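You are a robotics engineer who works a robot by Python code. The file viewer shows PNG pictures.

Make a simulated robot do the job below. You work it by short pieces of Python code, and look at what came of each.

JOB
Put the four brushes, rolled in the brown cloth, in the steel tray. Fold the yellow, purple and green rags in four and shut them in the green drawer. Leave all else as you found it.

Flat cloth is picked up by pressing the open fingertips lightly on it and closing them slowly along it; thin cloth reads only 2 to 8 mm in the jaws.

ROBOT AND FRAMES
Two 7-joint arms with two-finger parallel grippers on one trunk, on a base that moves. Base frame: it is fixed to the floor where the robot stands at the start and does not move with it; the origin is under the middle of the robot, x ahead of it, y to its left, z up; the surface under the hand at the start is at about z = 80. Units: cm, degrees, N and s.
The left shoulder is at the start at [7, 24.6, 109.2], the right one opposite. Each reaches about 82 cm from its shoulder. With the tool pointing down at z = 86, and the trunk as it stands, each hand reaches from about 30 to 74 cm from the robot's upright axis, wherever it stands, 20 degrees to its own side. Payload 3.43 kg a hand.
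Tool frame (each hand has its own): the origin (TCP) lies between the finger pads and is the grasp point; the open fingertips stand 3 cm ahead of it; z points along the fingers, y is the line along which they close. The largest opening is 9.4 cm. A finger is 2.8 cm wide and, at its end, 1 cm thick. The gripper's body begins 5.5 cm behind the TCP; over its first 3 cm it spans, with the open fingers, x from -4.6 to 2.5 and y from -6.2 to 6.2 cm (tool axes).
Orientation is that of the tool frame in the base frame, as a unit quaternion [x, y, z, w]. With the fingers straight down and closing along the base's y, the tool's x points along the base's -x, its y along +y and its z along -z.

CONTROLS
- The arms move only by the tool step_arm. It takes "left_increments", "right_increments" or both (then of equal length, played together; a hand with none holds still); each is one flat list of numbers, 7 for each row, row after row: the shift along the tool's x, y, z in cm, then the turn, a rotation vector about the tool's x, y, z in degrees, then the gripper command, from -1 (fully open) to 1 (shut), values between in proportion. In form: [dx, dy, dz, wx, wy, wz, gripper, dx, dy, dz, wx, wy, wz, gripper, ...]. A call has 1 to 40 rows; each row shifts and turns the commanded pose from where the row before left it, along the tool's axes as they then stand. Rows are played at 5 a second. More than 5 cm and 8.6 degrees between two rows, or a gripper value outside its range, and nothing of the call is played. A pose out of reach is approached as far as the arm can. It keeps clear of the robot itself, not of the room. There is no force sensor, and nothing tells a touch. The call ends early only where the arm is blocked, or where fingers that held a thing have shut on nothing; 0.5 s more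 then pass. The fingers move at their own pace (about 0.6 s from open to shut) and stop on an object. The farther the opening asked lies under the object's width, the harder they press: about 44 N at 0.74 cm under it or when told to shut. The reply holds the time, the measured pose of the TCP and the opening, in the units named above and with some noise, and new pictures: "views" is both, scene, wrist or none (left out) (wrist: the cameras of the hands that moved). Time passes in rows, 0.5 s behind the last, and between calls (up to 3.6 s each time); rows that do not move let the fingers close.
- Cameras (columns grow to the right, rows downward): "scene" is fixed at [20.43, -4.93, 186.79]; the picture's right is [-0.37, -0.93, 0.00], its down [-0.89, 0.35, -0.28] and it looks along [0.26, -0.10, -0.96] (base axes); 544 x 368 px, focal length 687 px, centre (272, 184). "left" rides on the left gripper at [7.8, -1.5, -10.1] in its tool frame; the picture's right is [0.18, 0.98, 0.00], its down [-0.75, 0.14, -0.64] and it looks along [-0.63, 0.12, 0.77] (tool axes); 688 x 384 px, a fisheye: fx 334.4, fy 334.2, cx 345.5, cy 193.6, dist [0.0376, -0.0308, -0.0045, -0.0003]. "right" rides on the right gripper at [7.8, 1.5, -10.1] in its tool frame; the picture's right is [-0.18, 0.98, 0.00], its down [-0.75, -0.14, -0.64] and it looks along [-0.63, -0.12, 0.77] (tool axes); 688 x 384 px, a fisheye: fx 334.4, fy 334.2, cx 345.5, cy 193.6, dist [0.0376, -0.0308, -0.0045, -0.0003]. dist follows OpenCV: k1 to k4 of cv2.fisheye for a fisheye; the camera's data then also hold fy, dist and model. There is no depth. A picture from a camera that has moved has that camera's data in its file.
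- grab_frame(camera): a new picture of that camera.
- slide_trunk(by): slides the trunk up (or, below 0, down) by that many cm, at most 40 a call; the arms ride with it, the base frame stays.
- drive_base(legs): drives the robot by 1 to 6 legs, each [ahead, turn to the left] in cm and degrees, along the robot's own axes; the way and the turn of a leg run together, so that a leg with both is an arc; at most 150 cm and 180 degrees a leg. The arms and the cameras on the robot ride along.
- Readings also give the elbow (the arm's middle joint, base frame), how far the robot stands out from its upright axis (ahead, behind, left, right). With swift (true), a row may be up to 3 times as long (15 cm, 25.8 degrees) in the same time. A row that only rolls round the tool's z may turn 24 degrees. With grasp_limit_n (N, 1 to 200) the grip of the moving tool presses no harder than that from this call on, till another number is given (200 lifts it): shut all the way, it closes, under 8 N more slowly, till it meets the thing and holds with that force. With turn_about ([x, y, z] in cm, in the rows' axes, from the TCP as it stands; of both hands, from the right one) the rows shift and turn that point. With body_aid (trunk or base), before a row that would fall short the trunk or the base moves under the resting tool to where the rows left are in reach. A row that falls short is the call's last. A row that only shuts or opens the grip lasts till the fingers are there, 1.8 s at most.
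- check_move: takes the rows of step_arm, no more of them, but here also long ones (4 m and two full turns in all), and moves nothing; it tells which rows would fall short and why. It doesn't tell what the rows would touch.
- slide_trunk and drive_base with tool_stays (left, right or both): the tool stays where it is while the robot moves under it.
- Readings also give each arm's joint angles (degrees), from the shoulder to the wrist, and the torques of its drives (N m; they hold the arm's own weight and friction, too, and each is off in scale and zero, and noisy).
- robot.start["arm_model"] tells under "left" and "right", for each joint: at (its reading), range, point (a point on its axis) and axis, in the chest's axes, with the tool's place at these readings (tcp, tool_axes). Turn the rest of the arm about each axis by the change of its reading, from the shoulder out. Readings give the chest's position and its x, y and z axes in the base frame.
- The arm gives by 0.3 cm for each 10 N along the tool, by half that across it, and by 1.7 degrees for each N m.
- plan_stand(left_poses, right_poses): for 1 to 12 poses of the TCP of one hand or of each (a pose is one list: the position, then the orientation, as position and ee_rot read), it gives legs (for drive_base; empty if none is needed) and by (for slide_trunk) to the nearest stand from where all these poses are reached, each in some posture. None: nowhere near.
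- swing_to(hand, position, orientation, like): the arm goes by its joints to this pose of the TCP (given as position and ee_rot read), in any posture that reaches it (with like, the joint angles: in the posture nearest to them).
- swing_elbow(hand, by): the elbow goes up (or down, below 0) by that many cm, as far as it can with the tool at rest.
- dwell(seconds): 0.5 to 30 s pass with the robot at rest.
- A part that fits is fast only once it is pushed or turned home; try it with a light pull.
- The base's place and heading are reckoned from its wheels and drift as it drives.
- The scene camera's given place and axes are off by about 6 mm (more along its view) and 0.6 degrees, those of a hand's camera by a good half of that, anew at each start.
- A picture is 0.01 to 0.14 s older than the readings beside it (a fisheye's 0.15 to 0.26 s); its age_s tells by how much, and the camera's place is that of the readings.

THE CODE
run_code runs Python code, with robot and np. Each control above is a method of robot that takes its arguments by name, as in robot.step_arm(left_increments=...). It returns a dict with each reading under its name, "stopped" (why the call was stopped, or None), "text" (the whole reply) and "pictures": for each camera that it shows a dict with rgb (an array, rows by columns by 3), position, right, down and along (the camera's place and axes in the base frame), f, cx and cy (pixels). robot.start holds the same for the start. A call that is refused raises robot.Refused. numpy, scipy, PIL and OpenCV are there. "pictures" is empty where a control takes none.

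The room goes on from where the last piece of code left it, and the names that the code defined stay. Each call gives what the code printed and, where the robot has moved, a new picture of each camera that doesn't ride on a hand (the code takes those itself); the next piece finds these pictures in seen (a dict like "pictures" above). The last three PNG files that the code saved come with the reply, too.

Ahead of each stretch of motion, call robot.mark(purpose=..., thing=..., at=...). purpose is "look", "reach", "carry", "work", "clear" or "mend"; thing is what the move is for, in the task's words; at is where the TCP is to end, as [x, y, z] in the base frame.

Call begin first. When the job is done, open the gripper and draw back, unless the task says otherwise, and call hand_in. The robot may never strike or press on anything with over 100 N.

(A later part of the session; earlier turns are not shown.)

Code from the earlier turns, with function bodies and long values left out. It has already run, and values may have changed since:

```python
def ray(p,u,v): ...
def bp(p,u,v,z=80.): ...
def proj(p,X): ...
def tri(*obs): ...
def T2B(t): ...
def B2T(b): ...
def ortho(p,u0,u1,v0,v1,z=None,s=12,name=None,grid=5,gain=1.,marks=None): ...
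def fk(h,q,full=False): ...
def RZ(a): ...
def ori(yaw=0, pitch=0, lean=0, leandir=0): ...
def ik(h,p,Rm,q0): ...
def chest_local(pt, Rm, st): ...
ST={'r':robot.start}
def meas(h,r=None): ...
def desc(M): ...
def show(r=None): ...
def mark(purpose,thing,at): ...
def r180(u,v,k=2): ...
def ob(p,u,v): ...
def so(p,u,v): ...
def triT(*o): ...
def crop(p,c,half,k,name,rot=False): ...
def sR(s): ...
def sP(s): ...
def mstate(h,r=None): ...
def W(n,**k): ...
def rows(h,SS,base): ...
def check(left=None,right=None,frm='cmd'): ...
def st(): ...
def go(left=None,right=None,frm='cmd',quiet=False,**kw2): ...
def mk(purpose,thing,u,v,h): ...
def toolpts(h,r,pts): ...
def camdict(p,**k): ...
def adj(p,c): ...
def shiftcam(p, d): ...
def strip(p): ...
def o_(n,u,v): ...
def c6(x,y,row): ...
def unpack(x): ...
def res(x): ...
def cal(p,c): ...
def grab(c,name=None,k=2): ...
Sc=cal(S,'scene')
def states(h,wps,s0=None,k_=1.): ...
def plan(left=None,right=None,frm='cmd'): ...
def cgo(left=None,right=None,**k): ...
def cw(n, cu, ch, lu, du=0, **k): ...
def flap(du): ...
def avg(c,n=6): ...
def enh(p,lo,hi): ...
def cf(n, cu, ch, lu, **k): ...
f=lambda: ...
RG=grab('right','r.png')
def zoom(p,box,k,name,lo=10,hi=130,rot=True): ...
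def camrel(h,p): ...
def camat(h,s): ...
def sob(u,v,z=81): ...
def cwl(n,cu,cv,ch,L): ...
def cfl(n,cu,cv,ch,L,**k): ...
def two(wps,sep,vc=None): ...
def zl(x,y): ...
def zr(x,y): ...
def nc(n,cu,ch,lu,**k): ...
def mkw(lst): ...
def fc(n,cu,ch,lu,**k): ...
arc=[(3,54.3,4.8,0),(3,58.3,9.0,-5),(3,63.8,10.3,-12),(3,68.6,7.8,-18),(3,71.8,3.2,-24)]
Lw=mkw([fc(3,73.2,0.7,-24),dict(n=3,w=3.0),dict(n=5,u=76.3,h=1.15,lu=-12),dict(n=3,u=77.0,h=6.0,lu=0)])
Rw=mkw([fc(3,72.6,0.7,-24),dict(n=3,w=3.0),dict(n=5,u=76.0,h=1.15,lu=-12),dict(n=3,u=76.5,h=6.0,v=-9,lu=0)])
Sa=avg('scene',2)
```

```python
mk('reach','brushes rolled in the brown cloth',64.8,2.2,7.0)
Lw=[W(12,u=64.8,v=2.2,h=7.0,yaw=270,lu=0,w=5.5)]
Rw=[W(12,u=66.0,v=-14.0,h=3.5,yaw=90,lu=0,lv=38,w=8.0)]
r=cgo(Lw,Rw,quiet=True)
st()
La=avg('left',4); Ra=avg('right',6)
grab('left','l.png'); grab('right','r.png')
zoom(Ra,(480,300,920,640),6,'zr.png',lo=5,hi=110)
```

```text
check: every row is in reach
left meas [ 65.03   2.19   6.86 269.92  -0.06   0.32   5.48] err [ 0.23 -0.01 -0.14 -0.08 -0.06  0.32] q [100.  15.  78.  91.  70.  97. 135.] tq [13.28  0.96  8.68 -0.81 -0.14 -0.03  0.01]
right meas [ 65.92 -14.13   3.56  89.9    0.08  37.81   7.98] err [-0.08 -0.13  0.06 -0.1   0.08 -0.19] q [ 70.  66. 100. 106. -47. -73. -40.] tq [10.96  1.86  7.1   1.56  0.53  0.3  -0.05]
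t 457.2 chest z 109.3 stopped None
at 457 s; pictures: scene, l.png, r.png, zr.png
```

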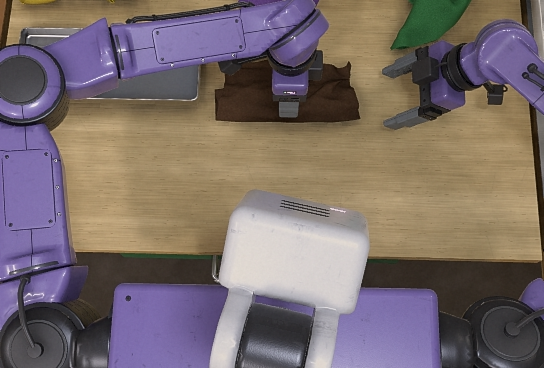

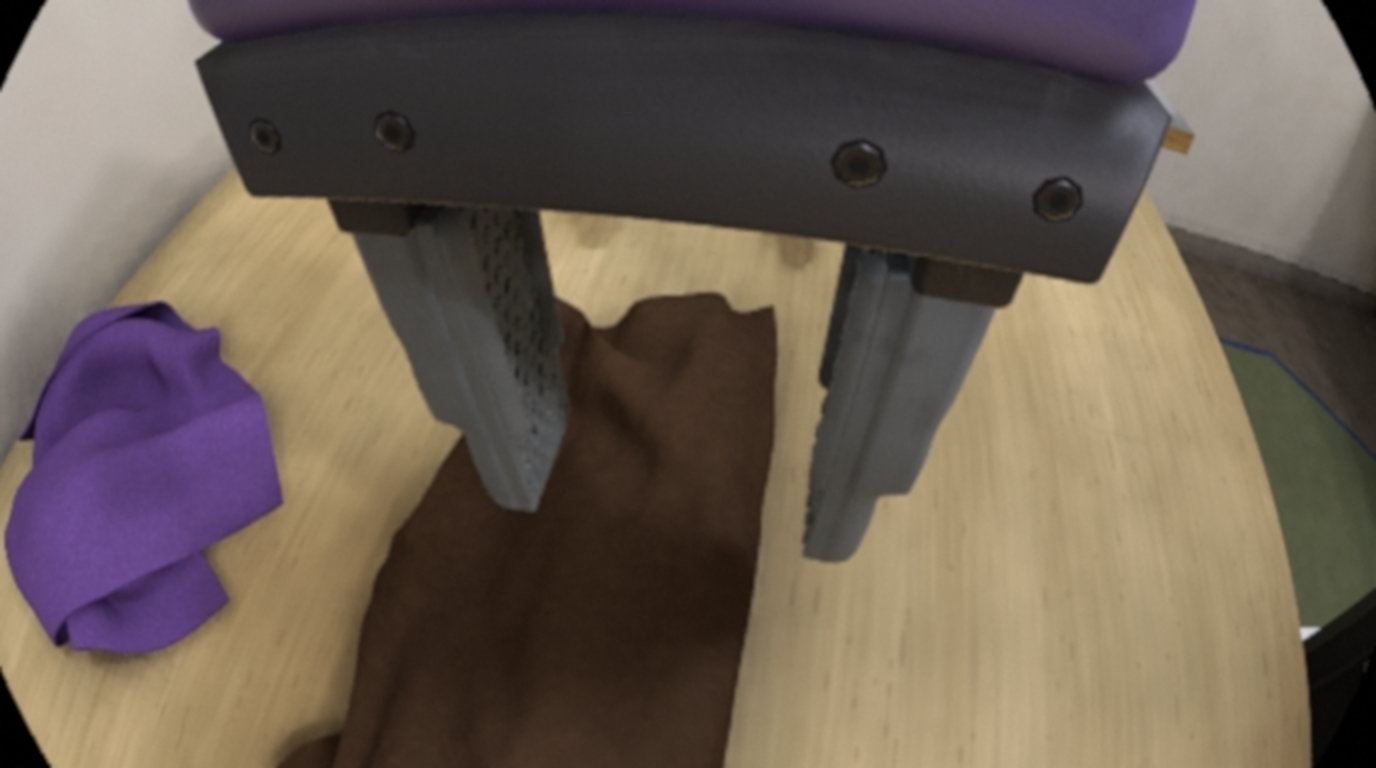

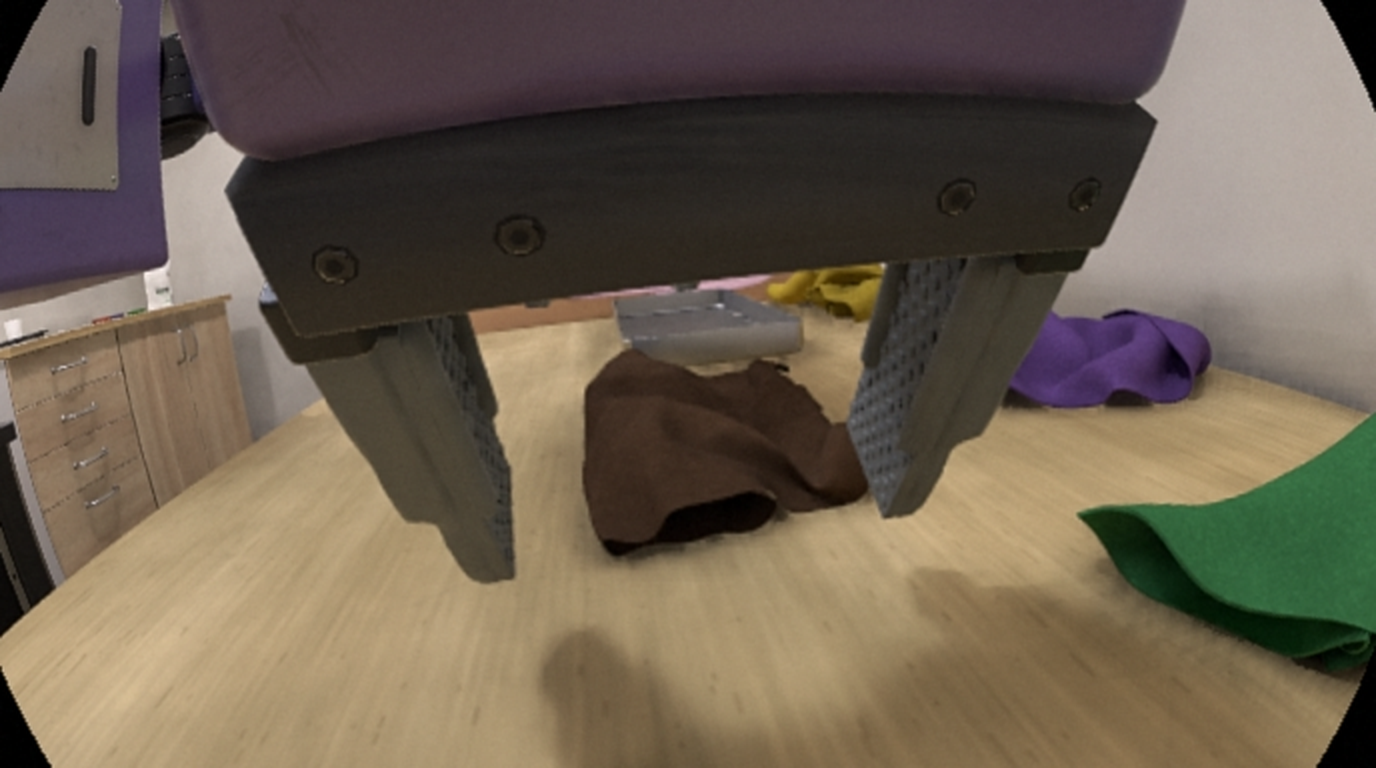

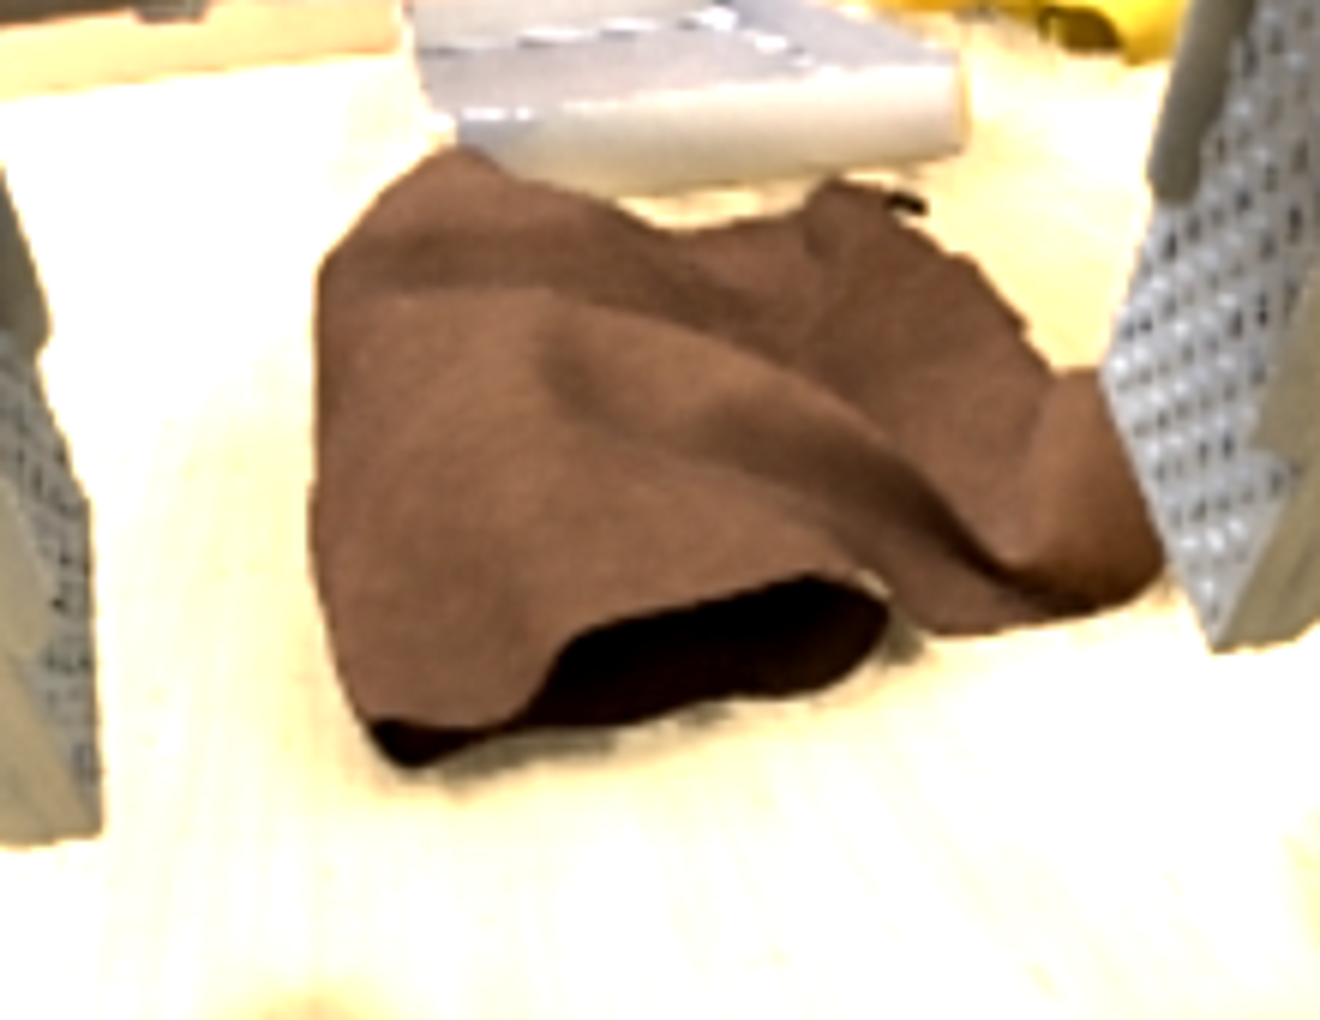

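```python
def rayT(o):
    p,x,y=o
    a=B2T(bp(p,x,y,80.0)); b=B2T(bp(p,x,y,81.0)); return a,b-a
for x,y in [(320,265),(400,296),(540,290),(460,150)]:
    a,d=rayT(ob(Ra,480+x/3,300+y/3))
    print((x,y),[np.round(a+d*(V-a[1])/d[1],1) for V in (-3,2,8,13)])
mk('reach','brushes rolled in the brown cloth',64.2,2.2,1.9)
Lw=[W(4,u=64.1,h=1.9,w=6.2),W(1),W(8,w=0),W(2)]
r=cgo(Lw,None,quiet=True,grasp_limit_n=25)
st()
Ra1=grab('right'); zoom(Ra1,(480,240,920,620),4,'zr0.png',lo=5,hi=120)
mk('carry','brushes rolled in the brown cloth',65.0,2.2,5.0)
r=go([W(4,u=65.0,h=5.0)],None,quiet=True)
st()
Ra=grab('right'); zoom(Ra,(480,240,920,620),4,'zr.png',lo=5,hi=120)
La=grab('left'); zoom(La,(200,200,1000,768),3,'zl.png',lo=5,hi=120)
```

```text
(320, 265) [array([63.7, -3. , 83.9]), array([63.6,  2. , 82.9]), array([63.4,  8. , 81.6]), array([63.3, 13. , 80.5])]
(400, 296) [array([64.7, -3. , 83.4]), array([64.7,  2. , 82.2]), array([64.8,  8. , 80.8]), array([64.9, 13. , 79.6])]
(540, 290) [array([66.5, -3. , 83.2]), array([66.9,  2. , 82. ]), array([67.4,  8. , 80.5]), array([67.8, 13. , 79.3])]
(460, 150) [array([65.7, -3. , 85.2]), array([65.9,  2. , 84.3]), array([66.3,  8. , 83.3]), array([66.5, 13. , 82.5])]
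check: every row is in reach
left meas [ 64.35   2.21   1.81 269.92  -0.13  -0.19   0.71] err [ 0.25  0.01 -0.09 -0.08 -0.13 -0.19] q [ 95.  16.  76.  92.  68.  92. 138.] tq [13.65  0.52  8.34 -0.33 -0.19 -0.06 -0.04]
right meas [ 65.93 -14.13   3.59  89.74   0.2   37.89   7.98] err [-0.07 -0.13  0.09 -0.26  0.2  -0.11] q [ 70.  66. 100. 106. -47. -73. -40.] tq [11.31  1.61  7.    1.82  0.43  0.22 -0.03]
t 461.6 chest z 109.3 stopped None
left meas [ 65.26   2.2    4.88 270.08  -0.13  -0.19   0.71] err [ 0.26  0.   -0.12  0.08 -0.13 -0.19] q [ 98.  15.  77.  91.  70.  95. 135.] tq [14.46  0.53  8.98 -0.78 -0.07  0.05 -0.05]
right meas [ 65.94 -14.13   3.58  89.74   0.04  37.86   7.98] err [-0.06 -0.13  0.08 -0.26  0.04 -0.14] q [ 70.  66. 100. 106. -47. -73. -40.] tq [11.45  1.43  6.93  1.94  0.45  0.23  0.  ]
t 462.9 chest z 109.3 stopped None
at 463 s; pictures: scene, zr0.png, zr.png, zl.png
```

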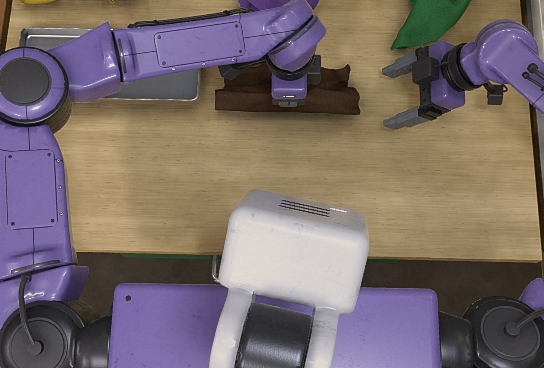

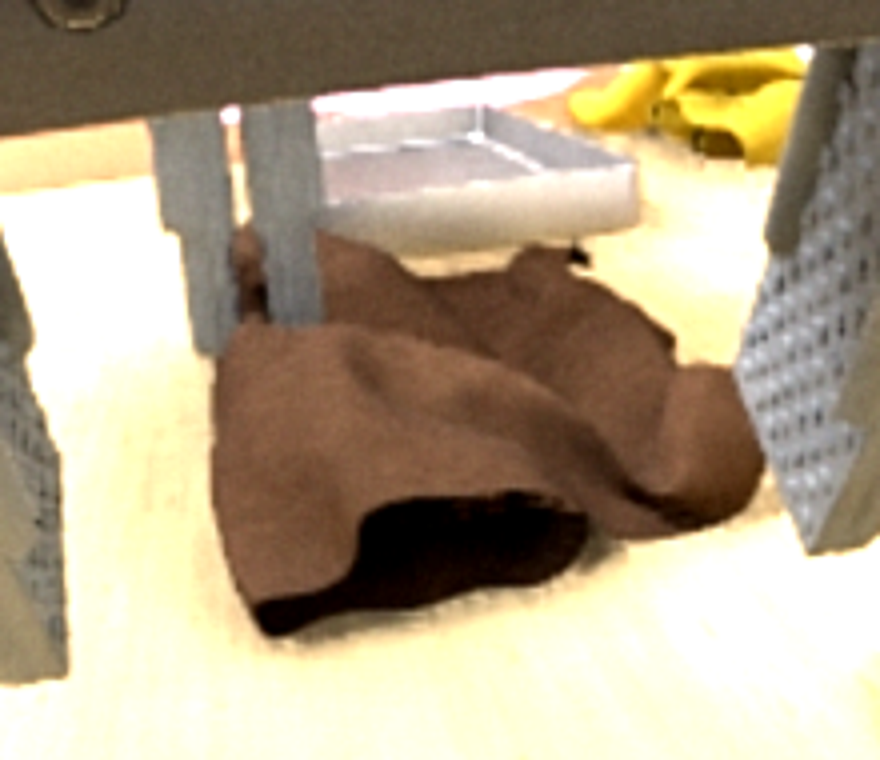

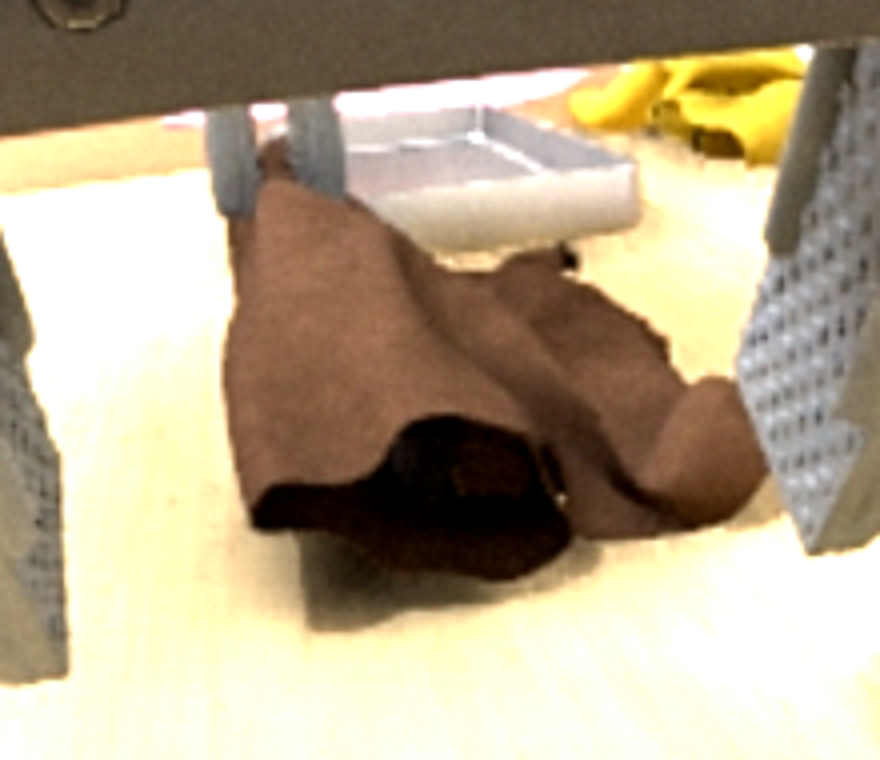

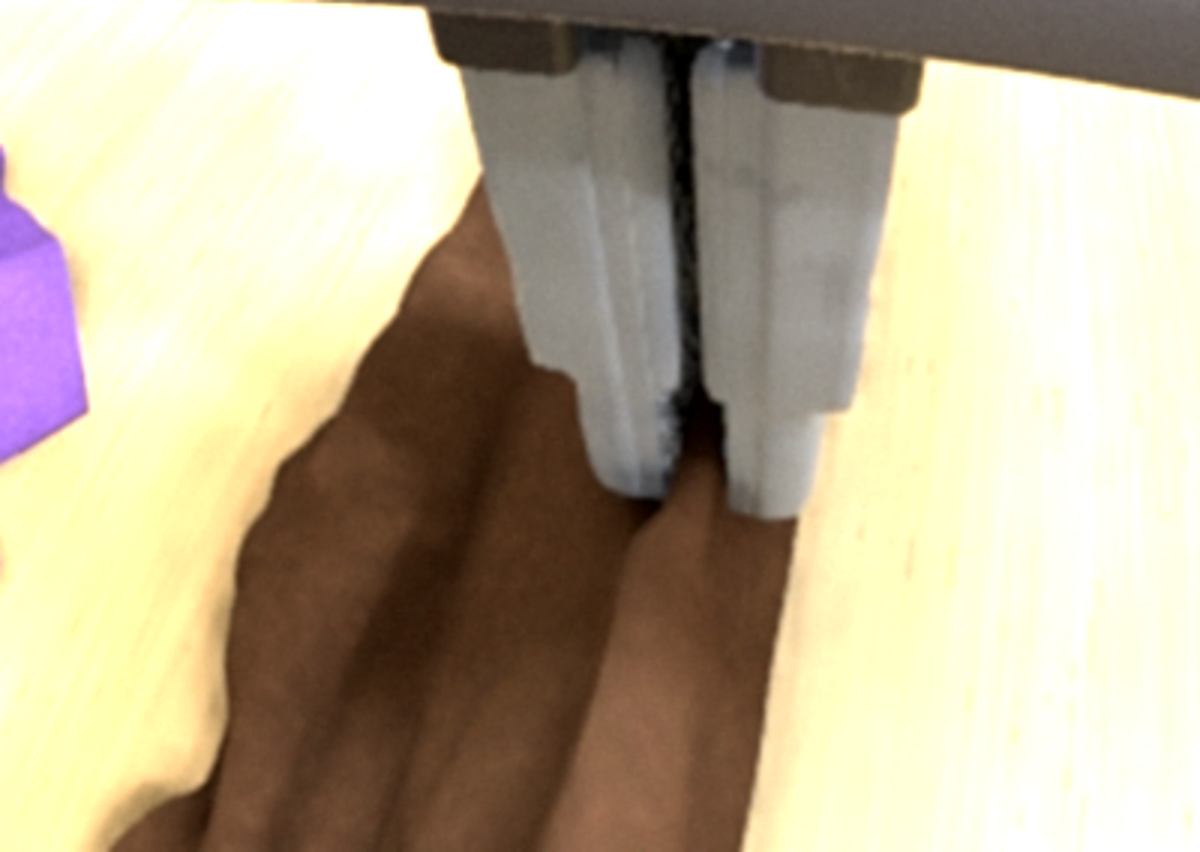

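```python
r=go([W(4,u=66.0,h=8.0)],None,quiet=True)
st()
Ra=grab('right'); zoom(Ra,(480,240,920,620),5,'zr.png',lo=5,hi=120)
La=grab('left','l.png')
```

```text
left meas [ 66.26   2.21   7.87 270.08  -0.13  -0.19   0.71] err [ 0.26  0.01 -0.13  0.08 -0.13 -0.19] q [101.  15.  78.  88.  71.  98. 132.] tq [14.58  0.81  8.75 -1.1  -0.15  0.01 -0.03]
right meas [ 65.94 -14.13   3.58  89.74   0.04  37.86   7.98] err [-0.06 -0.13  0.08 -0.26  0.04 -0.14] q [ 70.  66. 100. 106. -47. -73. -40.] tq [11.42  1.32  6.99  1.95  0.47  0.22 -0.01]
t 464.4 chest z 109.3 stopped None
at 465 s; pictures: scene, zr.png, l.png
```

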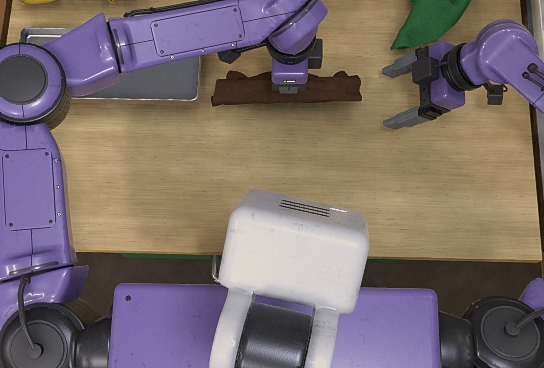

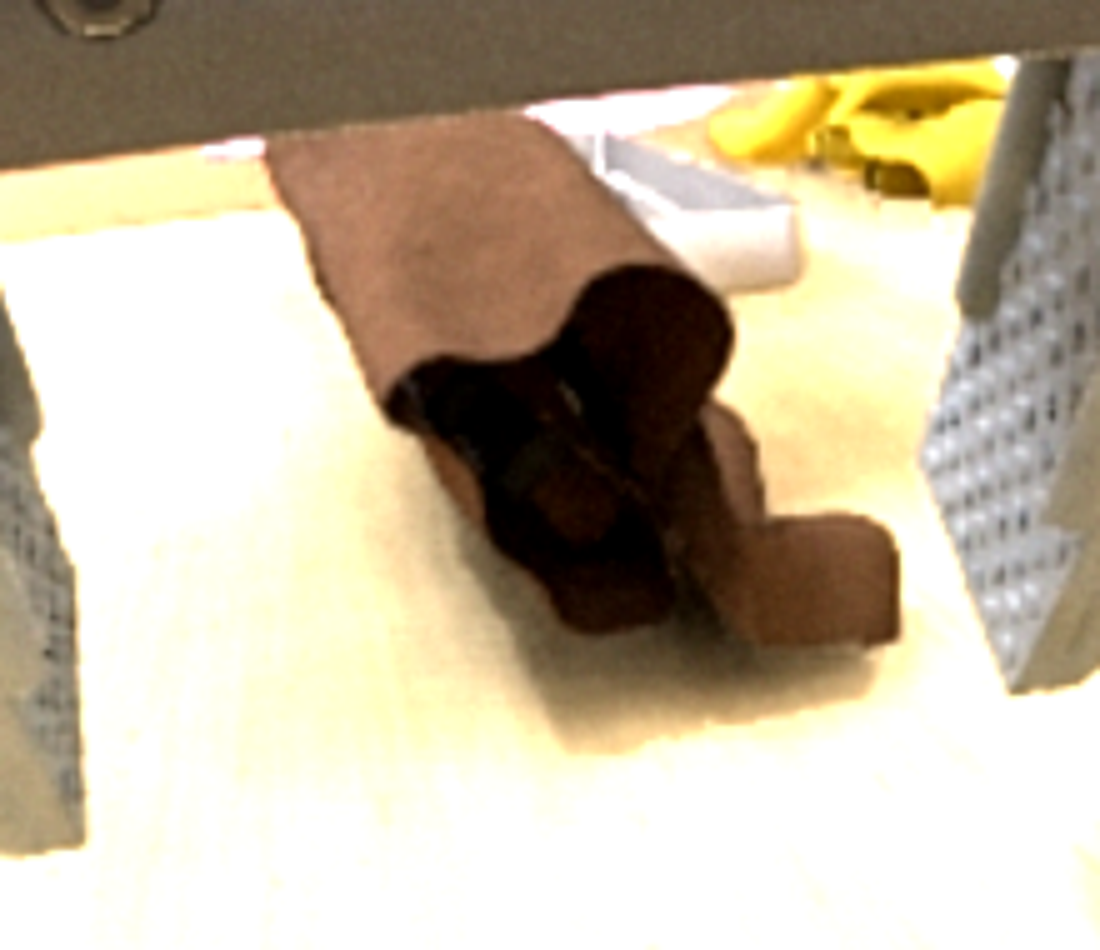

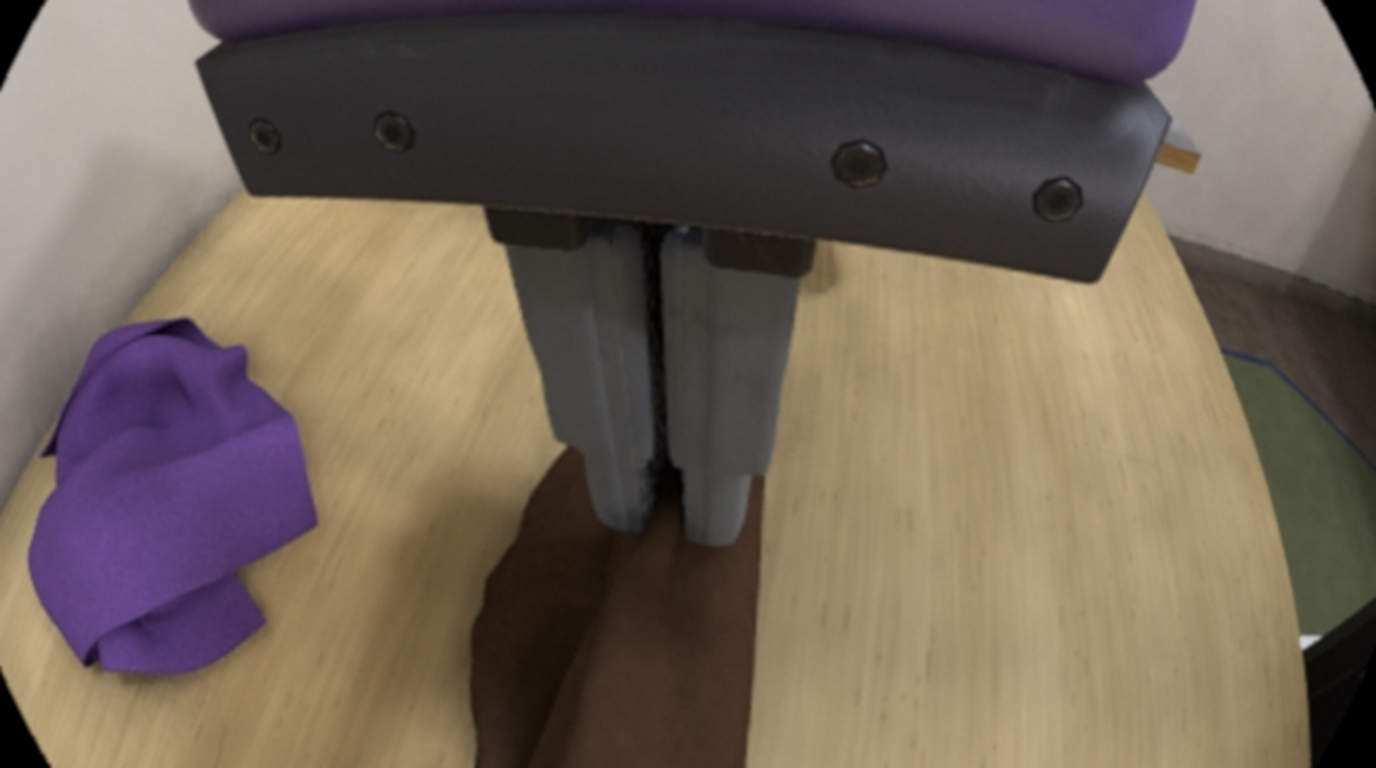

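```python
mk('carry','brushes rolled in the brown cloth',73.5,32.5,5.0)
Lw=[W(4,u=63.5,v=4,h=13.0),W(11,u=60.5,v=30.5,h=13.0),W(3,u=62.0,v=32.5,h=10.2),W(5,u=68.6,h=9.7),W(3,u=70.8,h=7.6),W(4,u=74.0,h=6.0),W(2,u=74.2,h=5.2)]
r=cgo(Lw,None,quiet=True)
st()
La=grab('left','l.png'); Ra=grab('right'); zoom(Ra,(520,240,920,460),6,'zr.png',lo=5,hi=140)
```

```text
check: every row is in reach
left meas [ 74.35  32.52   5.32 270.08  -0.13   0.22   0.71] err [ 0.15  0.02  0.12  0.08 -0.13  0.22] q [104.  49.  67.  86.  72.  94.  96.] tq [12.23 -2.18  7.1  -0.98 -0.1  -0.05 -0.05]
right meas [ 65.92 -14.13   3.58  89.74   0.2   37.89   7.98] err [-0.08 -0.13  0.08 -0.26  0.2  -0.11] q [ 70.  66. 100. 106. -47. -73. -40.] tq [11.24  1.2   6.88  1.83  0.49  0.18 -0.04]
t 471.7 chest z 109.3 stopped None
at 473 s; pictures: scene, l.png, zr.png
```

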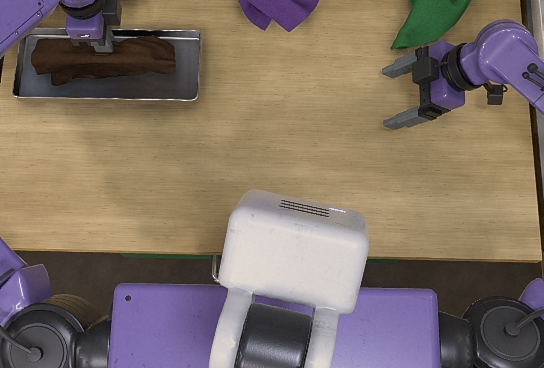

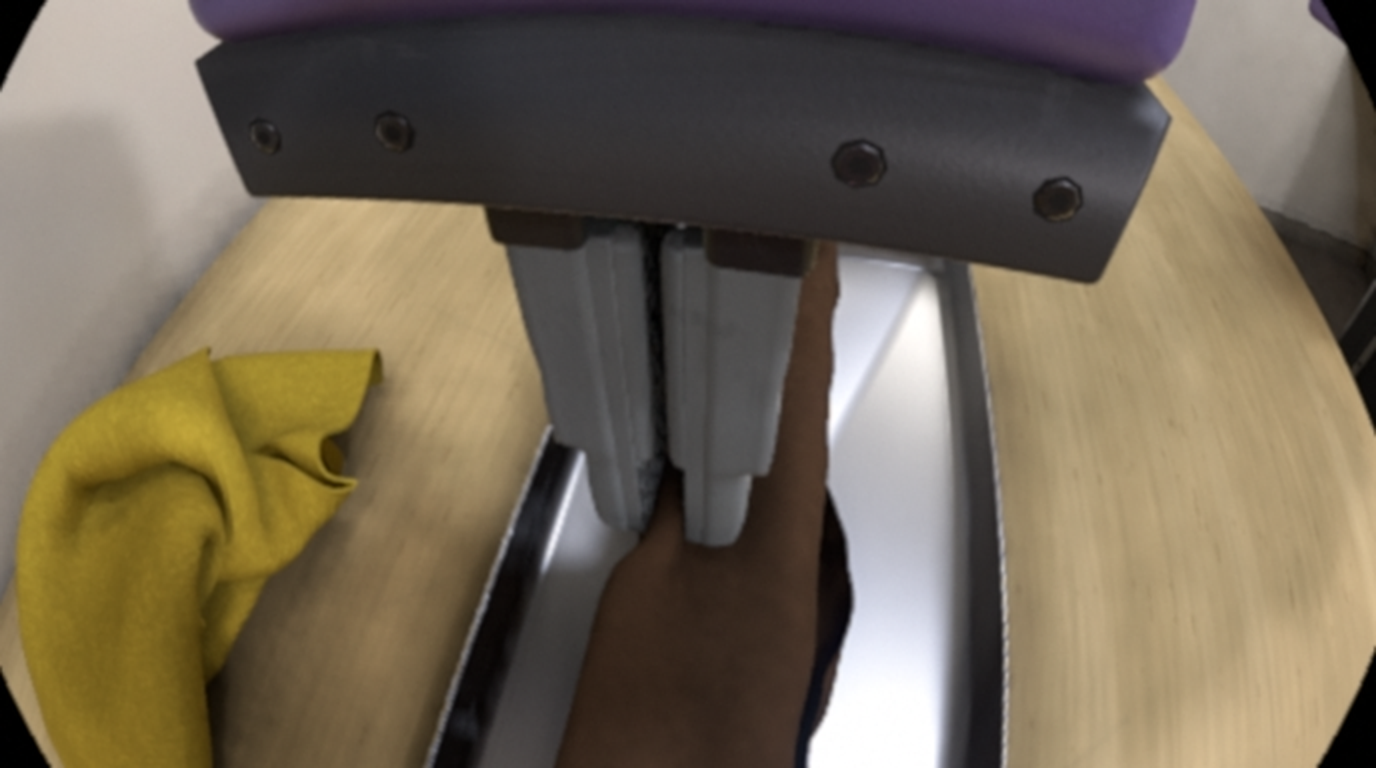

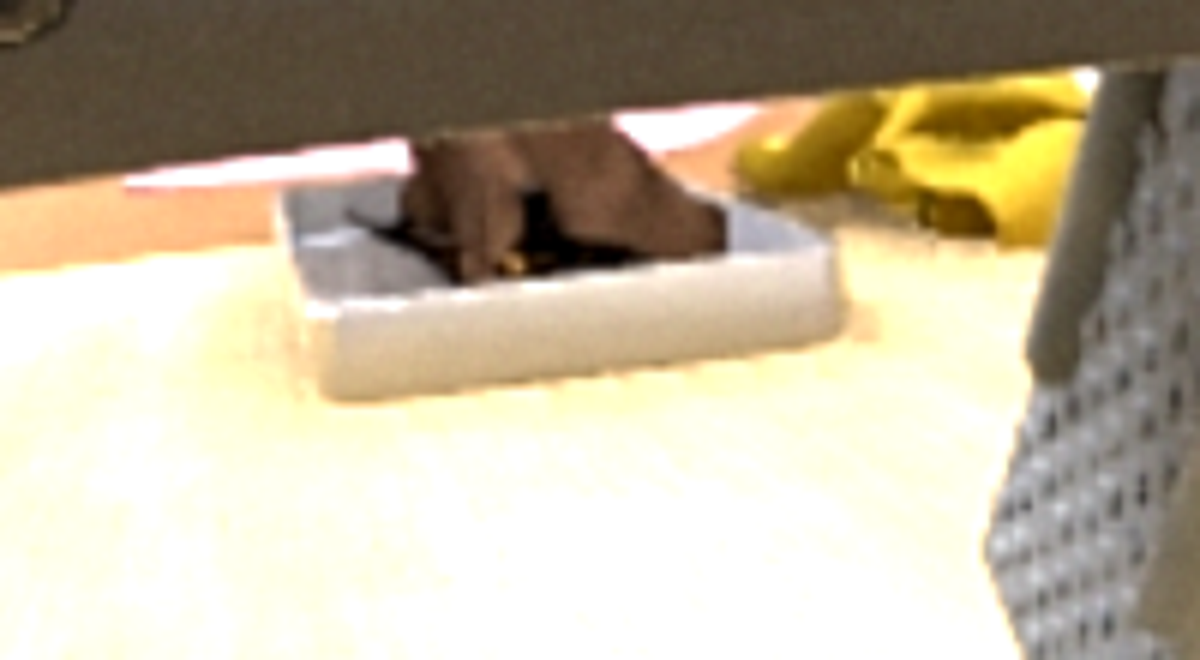

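```python
Lw=[W(2,u=72.8,h=5.3),W(2,u=71.3,h=4.4),W(3,u=70.2,h=2.9)]
r=cgo(Lw,None,quiet=True)
st()
La=grab('left','l0.png')
mk('clear','brushes rolled in the brown cloth',71,34,9)
r=go([W(4,w=2.8),W(3,h=6.5),W(4,u=72.0,v=39,h=9.5,w=4.0)],None,quiet=True)
st()
La=grab('left','l.png'); Sa=avg('scene',3)
ortho(enh(Sa,10,140),62,82,14,50,z=81.4,s=28,grid=2,name='os.png')
```

```text
check: every row is in reach
left meas [ 70.39  32.54   2.82 270.08  -0.13   0.22   0.71] err [ 0.19  0.04 -0.08  0.08 -0.13  0.22] q [104.  56.  66.  97.  69.  91. 102.] tq [12.32 -0.93  8.44 -0.34 -0.24 -0.11  0.02]
right meas [ 65.94 -14.11   3.59  89.74   0.2   37.89   7.98] err [-0.06 -0.11  0.09 -0.26  0.2  -0.11] q [ 70.  66. 100. 106. -47. -73. -40.] tq [11.11  1.6   6.94  1.88  0.43  0.25  0.02]
t 478.7 chest z 109.3 stopped None
left meas [ 72.13  39.01   9.38 269.92   0.     0.     4.01] err [ 0.13  0.01 -0.12 -0.08  0.    0.  ] q [111.  60.  66.  90.  69. 102.  86.] tq [12.71 -3.23  8.09 -0.85 -0.28  0.02 -0.01]
right meas [ 65.94 -14.11   3.59  89.74   0.2   37.89   7.98] err [-0.06 -0.11  0.09 -0.26  0.2  -0.11] q [ 70.  67. 100. 106. -47. -73. -40.] tq [11.4   1.54  6.9   1.79  0.45  0.2  -0.02]
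t 481.5 chest z 109.26 stopped None
at 481 s; pictures: scene, l0.png, l.png, os.png
```

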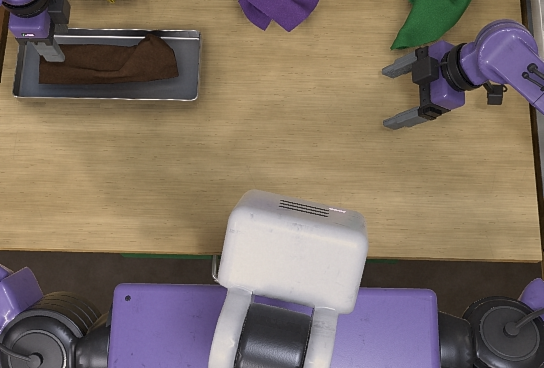

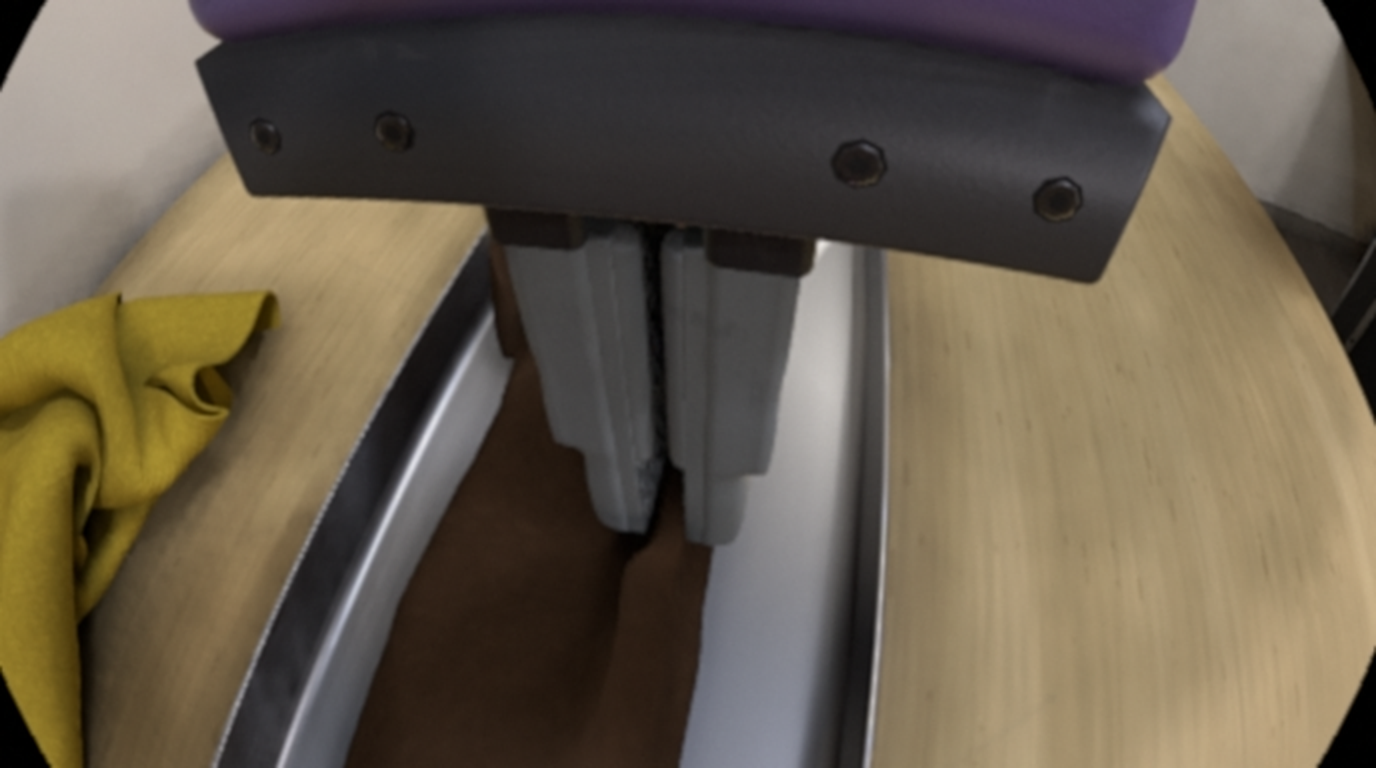

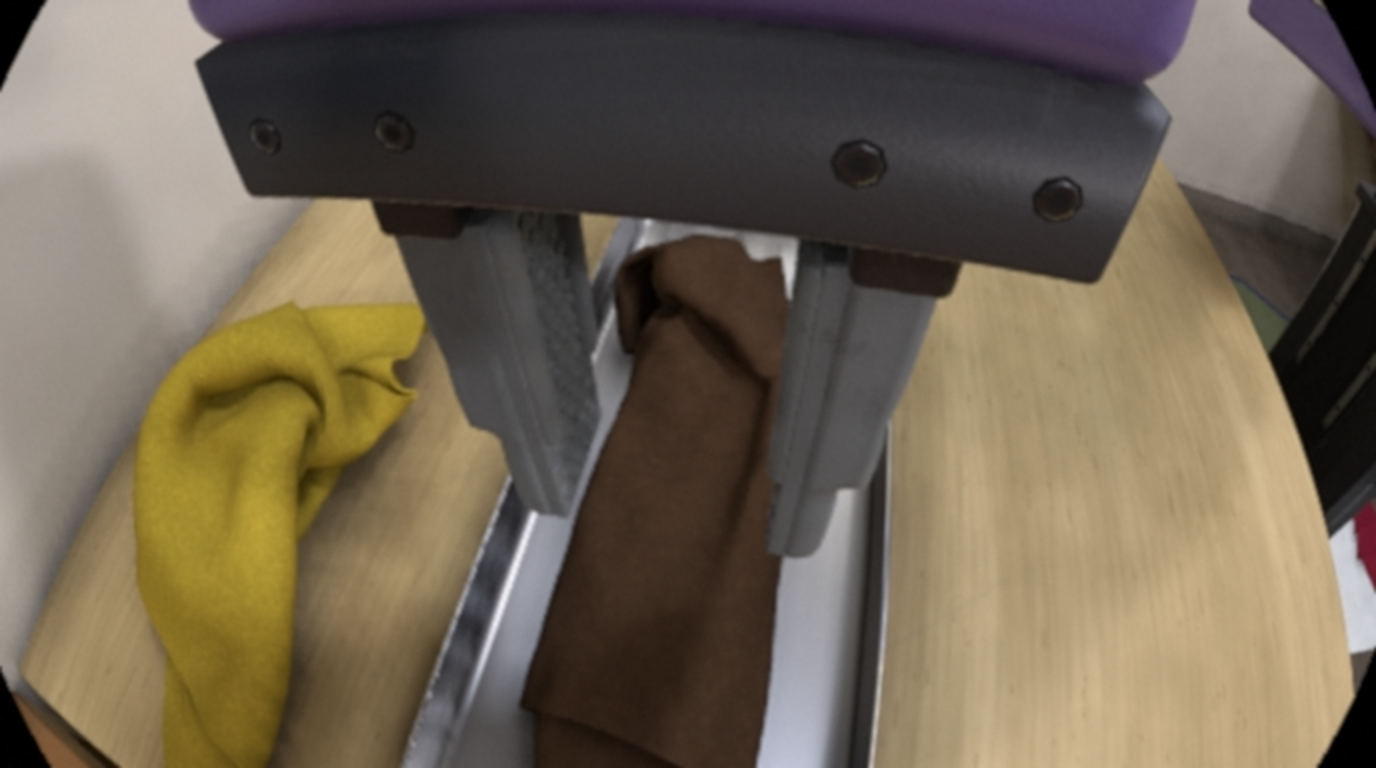

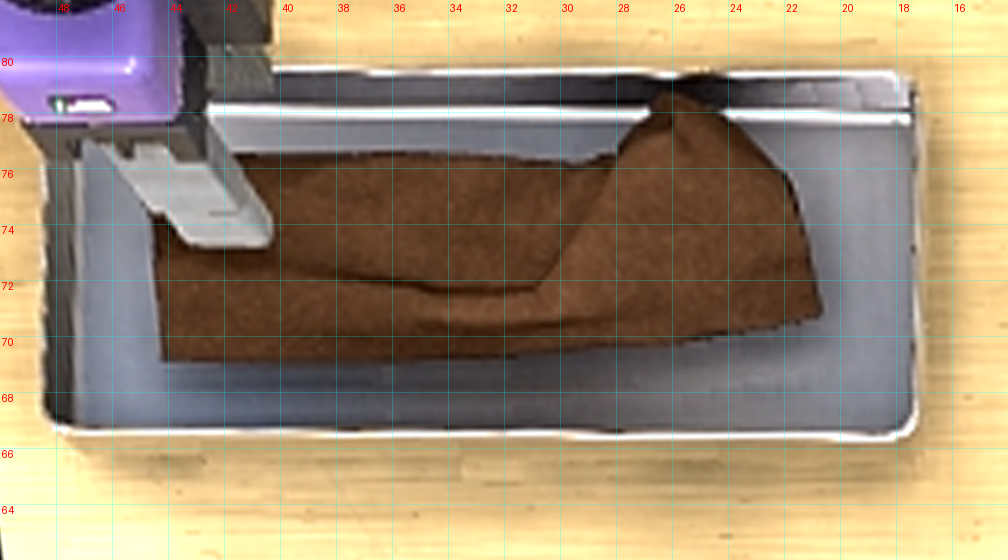

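```python
def u8(p):
    q=dict(p); q['rgb']=np.clip(np.asarray(p['rgb']),0,255).astype(np.uint8); return q
ortho(enh(RG,0,170),72,101,-36,16,z=81.0,s=26,grid=2,name='o1.png')
ortho(enh(La,0,200),80,101,24,52,z=81.0,s=36,grid=2,name='o2.png')
ortho(enh(Sc,0,200),72,101,-36,52,z=81.0,s=16,grid=4,name='o3.png')
```

```text
at 481 s; pictures: o1.png, o2.png, o3.png
```

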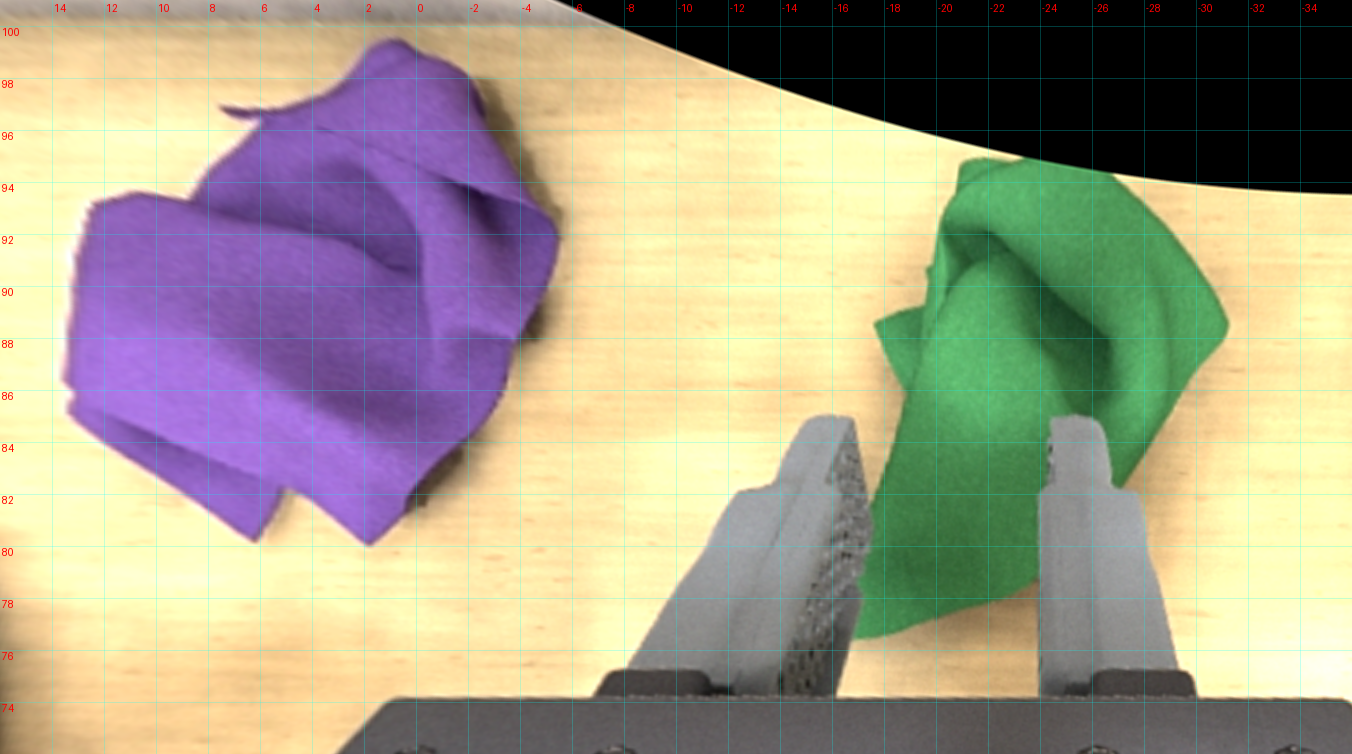

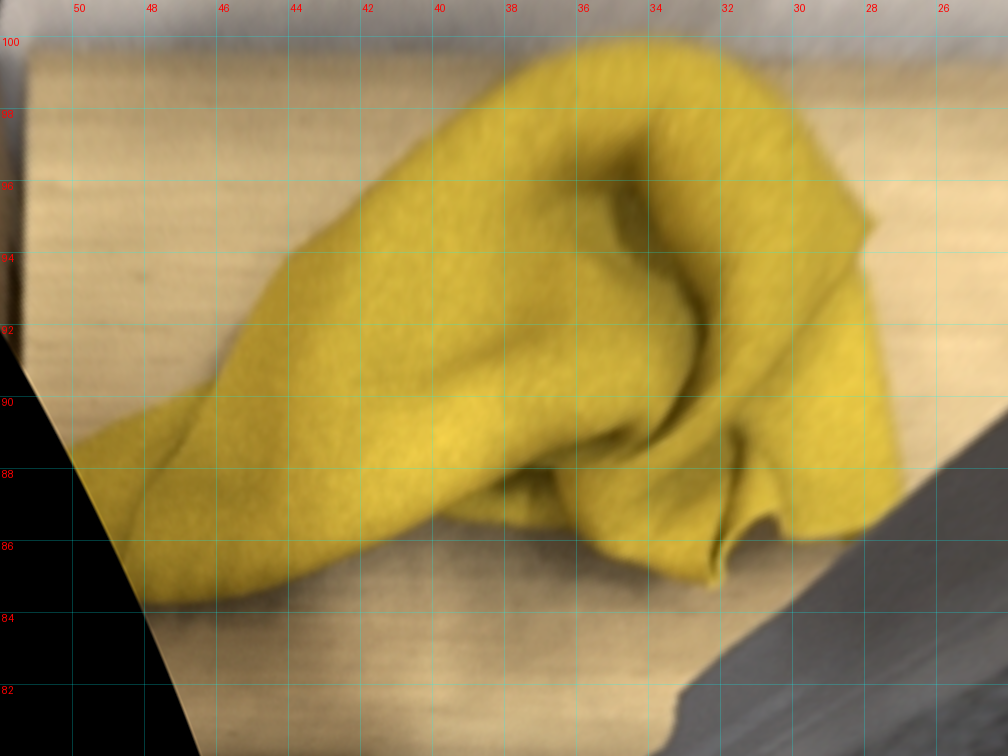

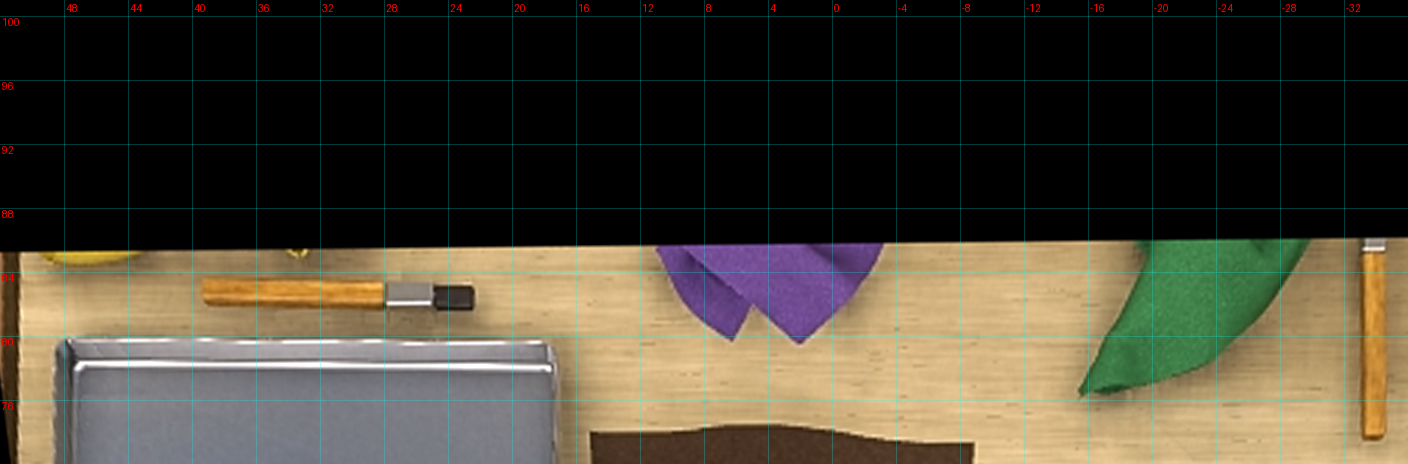

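```python
mk('reach','purple rag',78.5,1.9,6.0)
Rw=[W(3,h=7.0,v=-13,yaw=75,lv=28,w=5),W(10,u=78.0,v=1.9,h=6.5,yaw=0,lu=5,lv=0,w=3.2)]
Lw=[W(3,v=36,yaw=250),W(10,u=78.0,v=18.5,h=8.0,yaw=180,lu=15,w=3.2)]
r=cgo(Lw,Rw,quiet=True)
st()
La=avg('left',3); Ra=avg('right',3)
grab('left','l.png'); grab('right','r.png')
```

```text
check: every row is in reach
left meas [ 78.22  18.57   7.89 180.19  14.9   -0.03   3.11] err [ 0.22  0.07 -0.11  0.19 -0.1  -0.03] q [106.  34.  68.  89.  68.  81.  31.] tq [14.38  0.32  8.65 -0.98 -0.51 -0.32  0.  ]
right meas [77.97  1.85  6.59 -0.11  5.04 -0.04  3.18] err [-0.03 -0.05  0.09 -0.11  0.04 -0.04] q [ 97.   9.  77.  64. -54. -95.  82.] tq [17.41 -0.14  5.48 -0.56 -0.14 -0.07  0.03]
t 485.1 chest z 109.36 stopped None
at 485 s; pictures: scene, l.png, r.png
```

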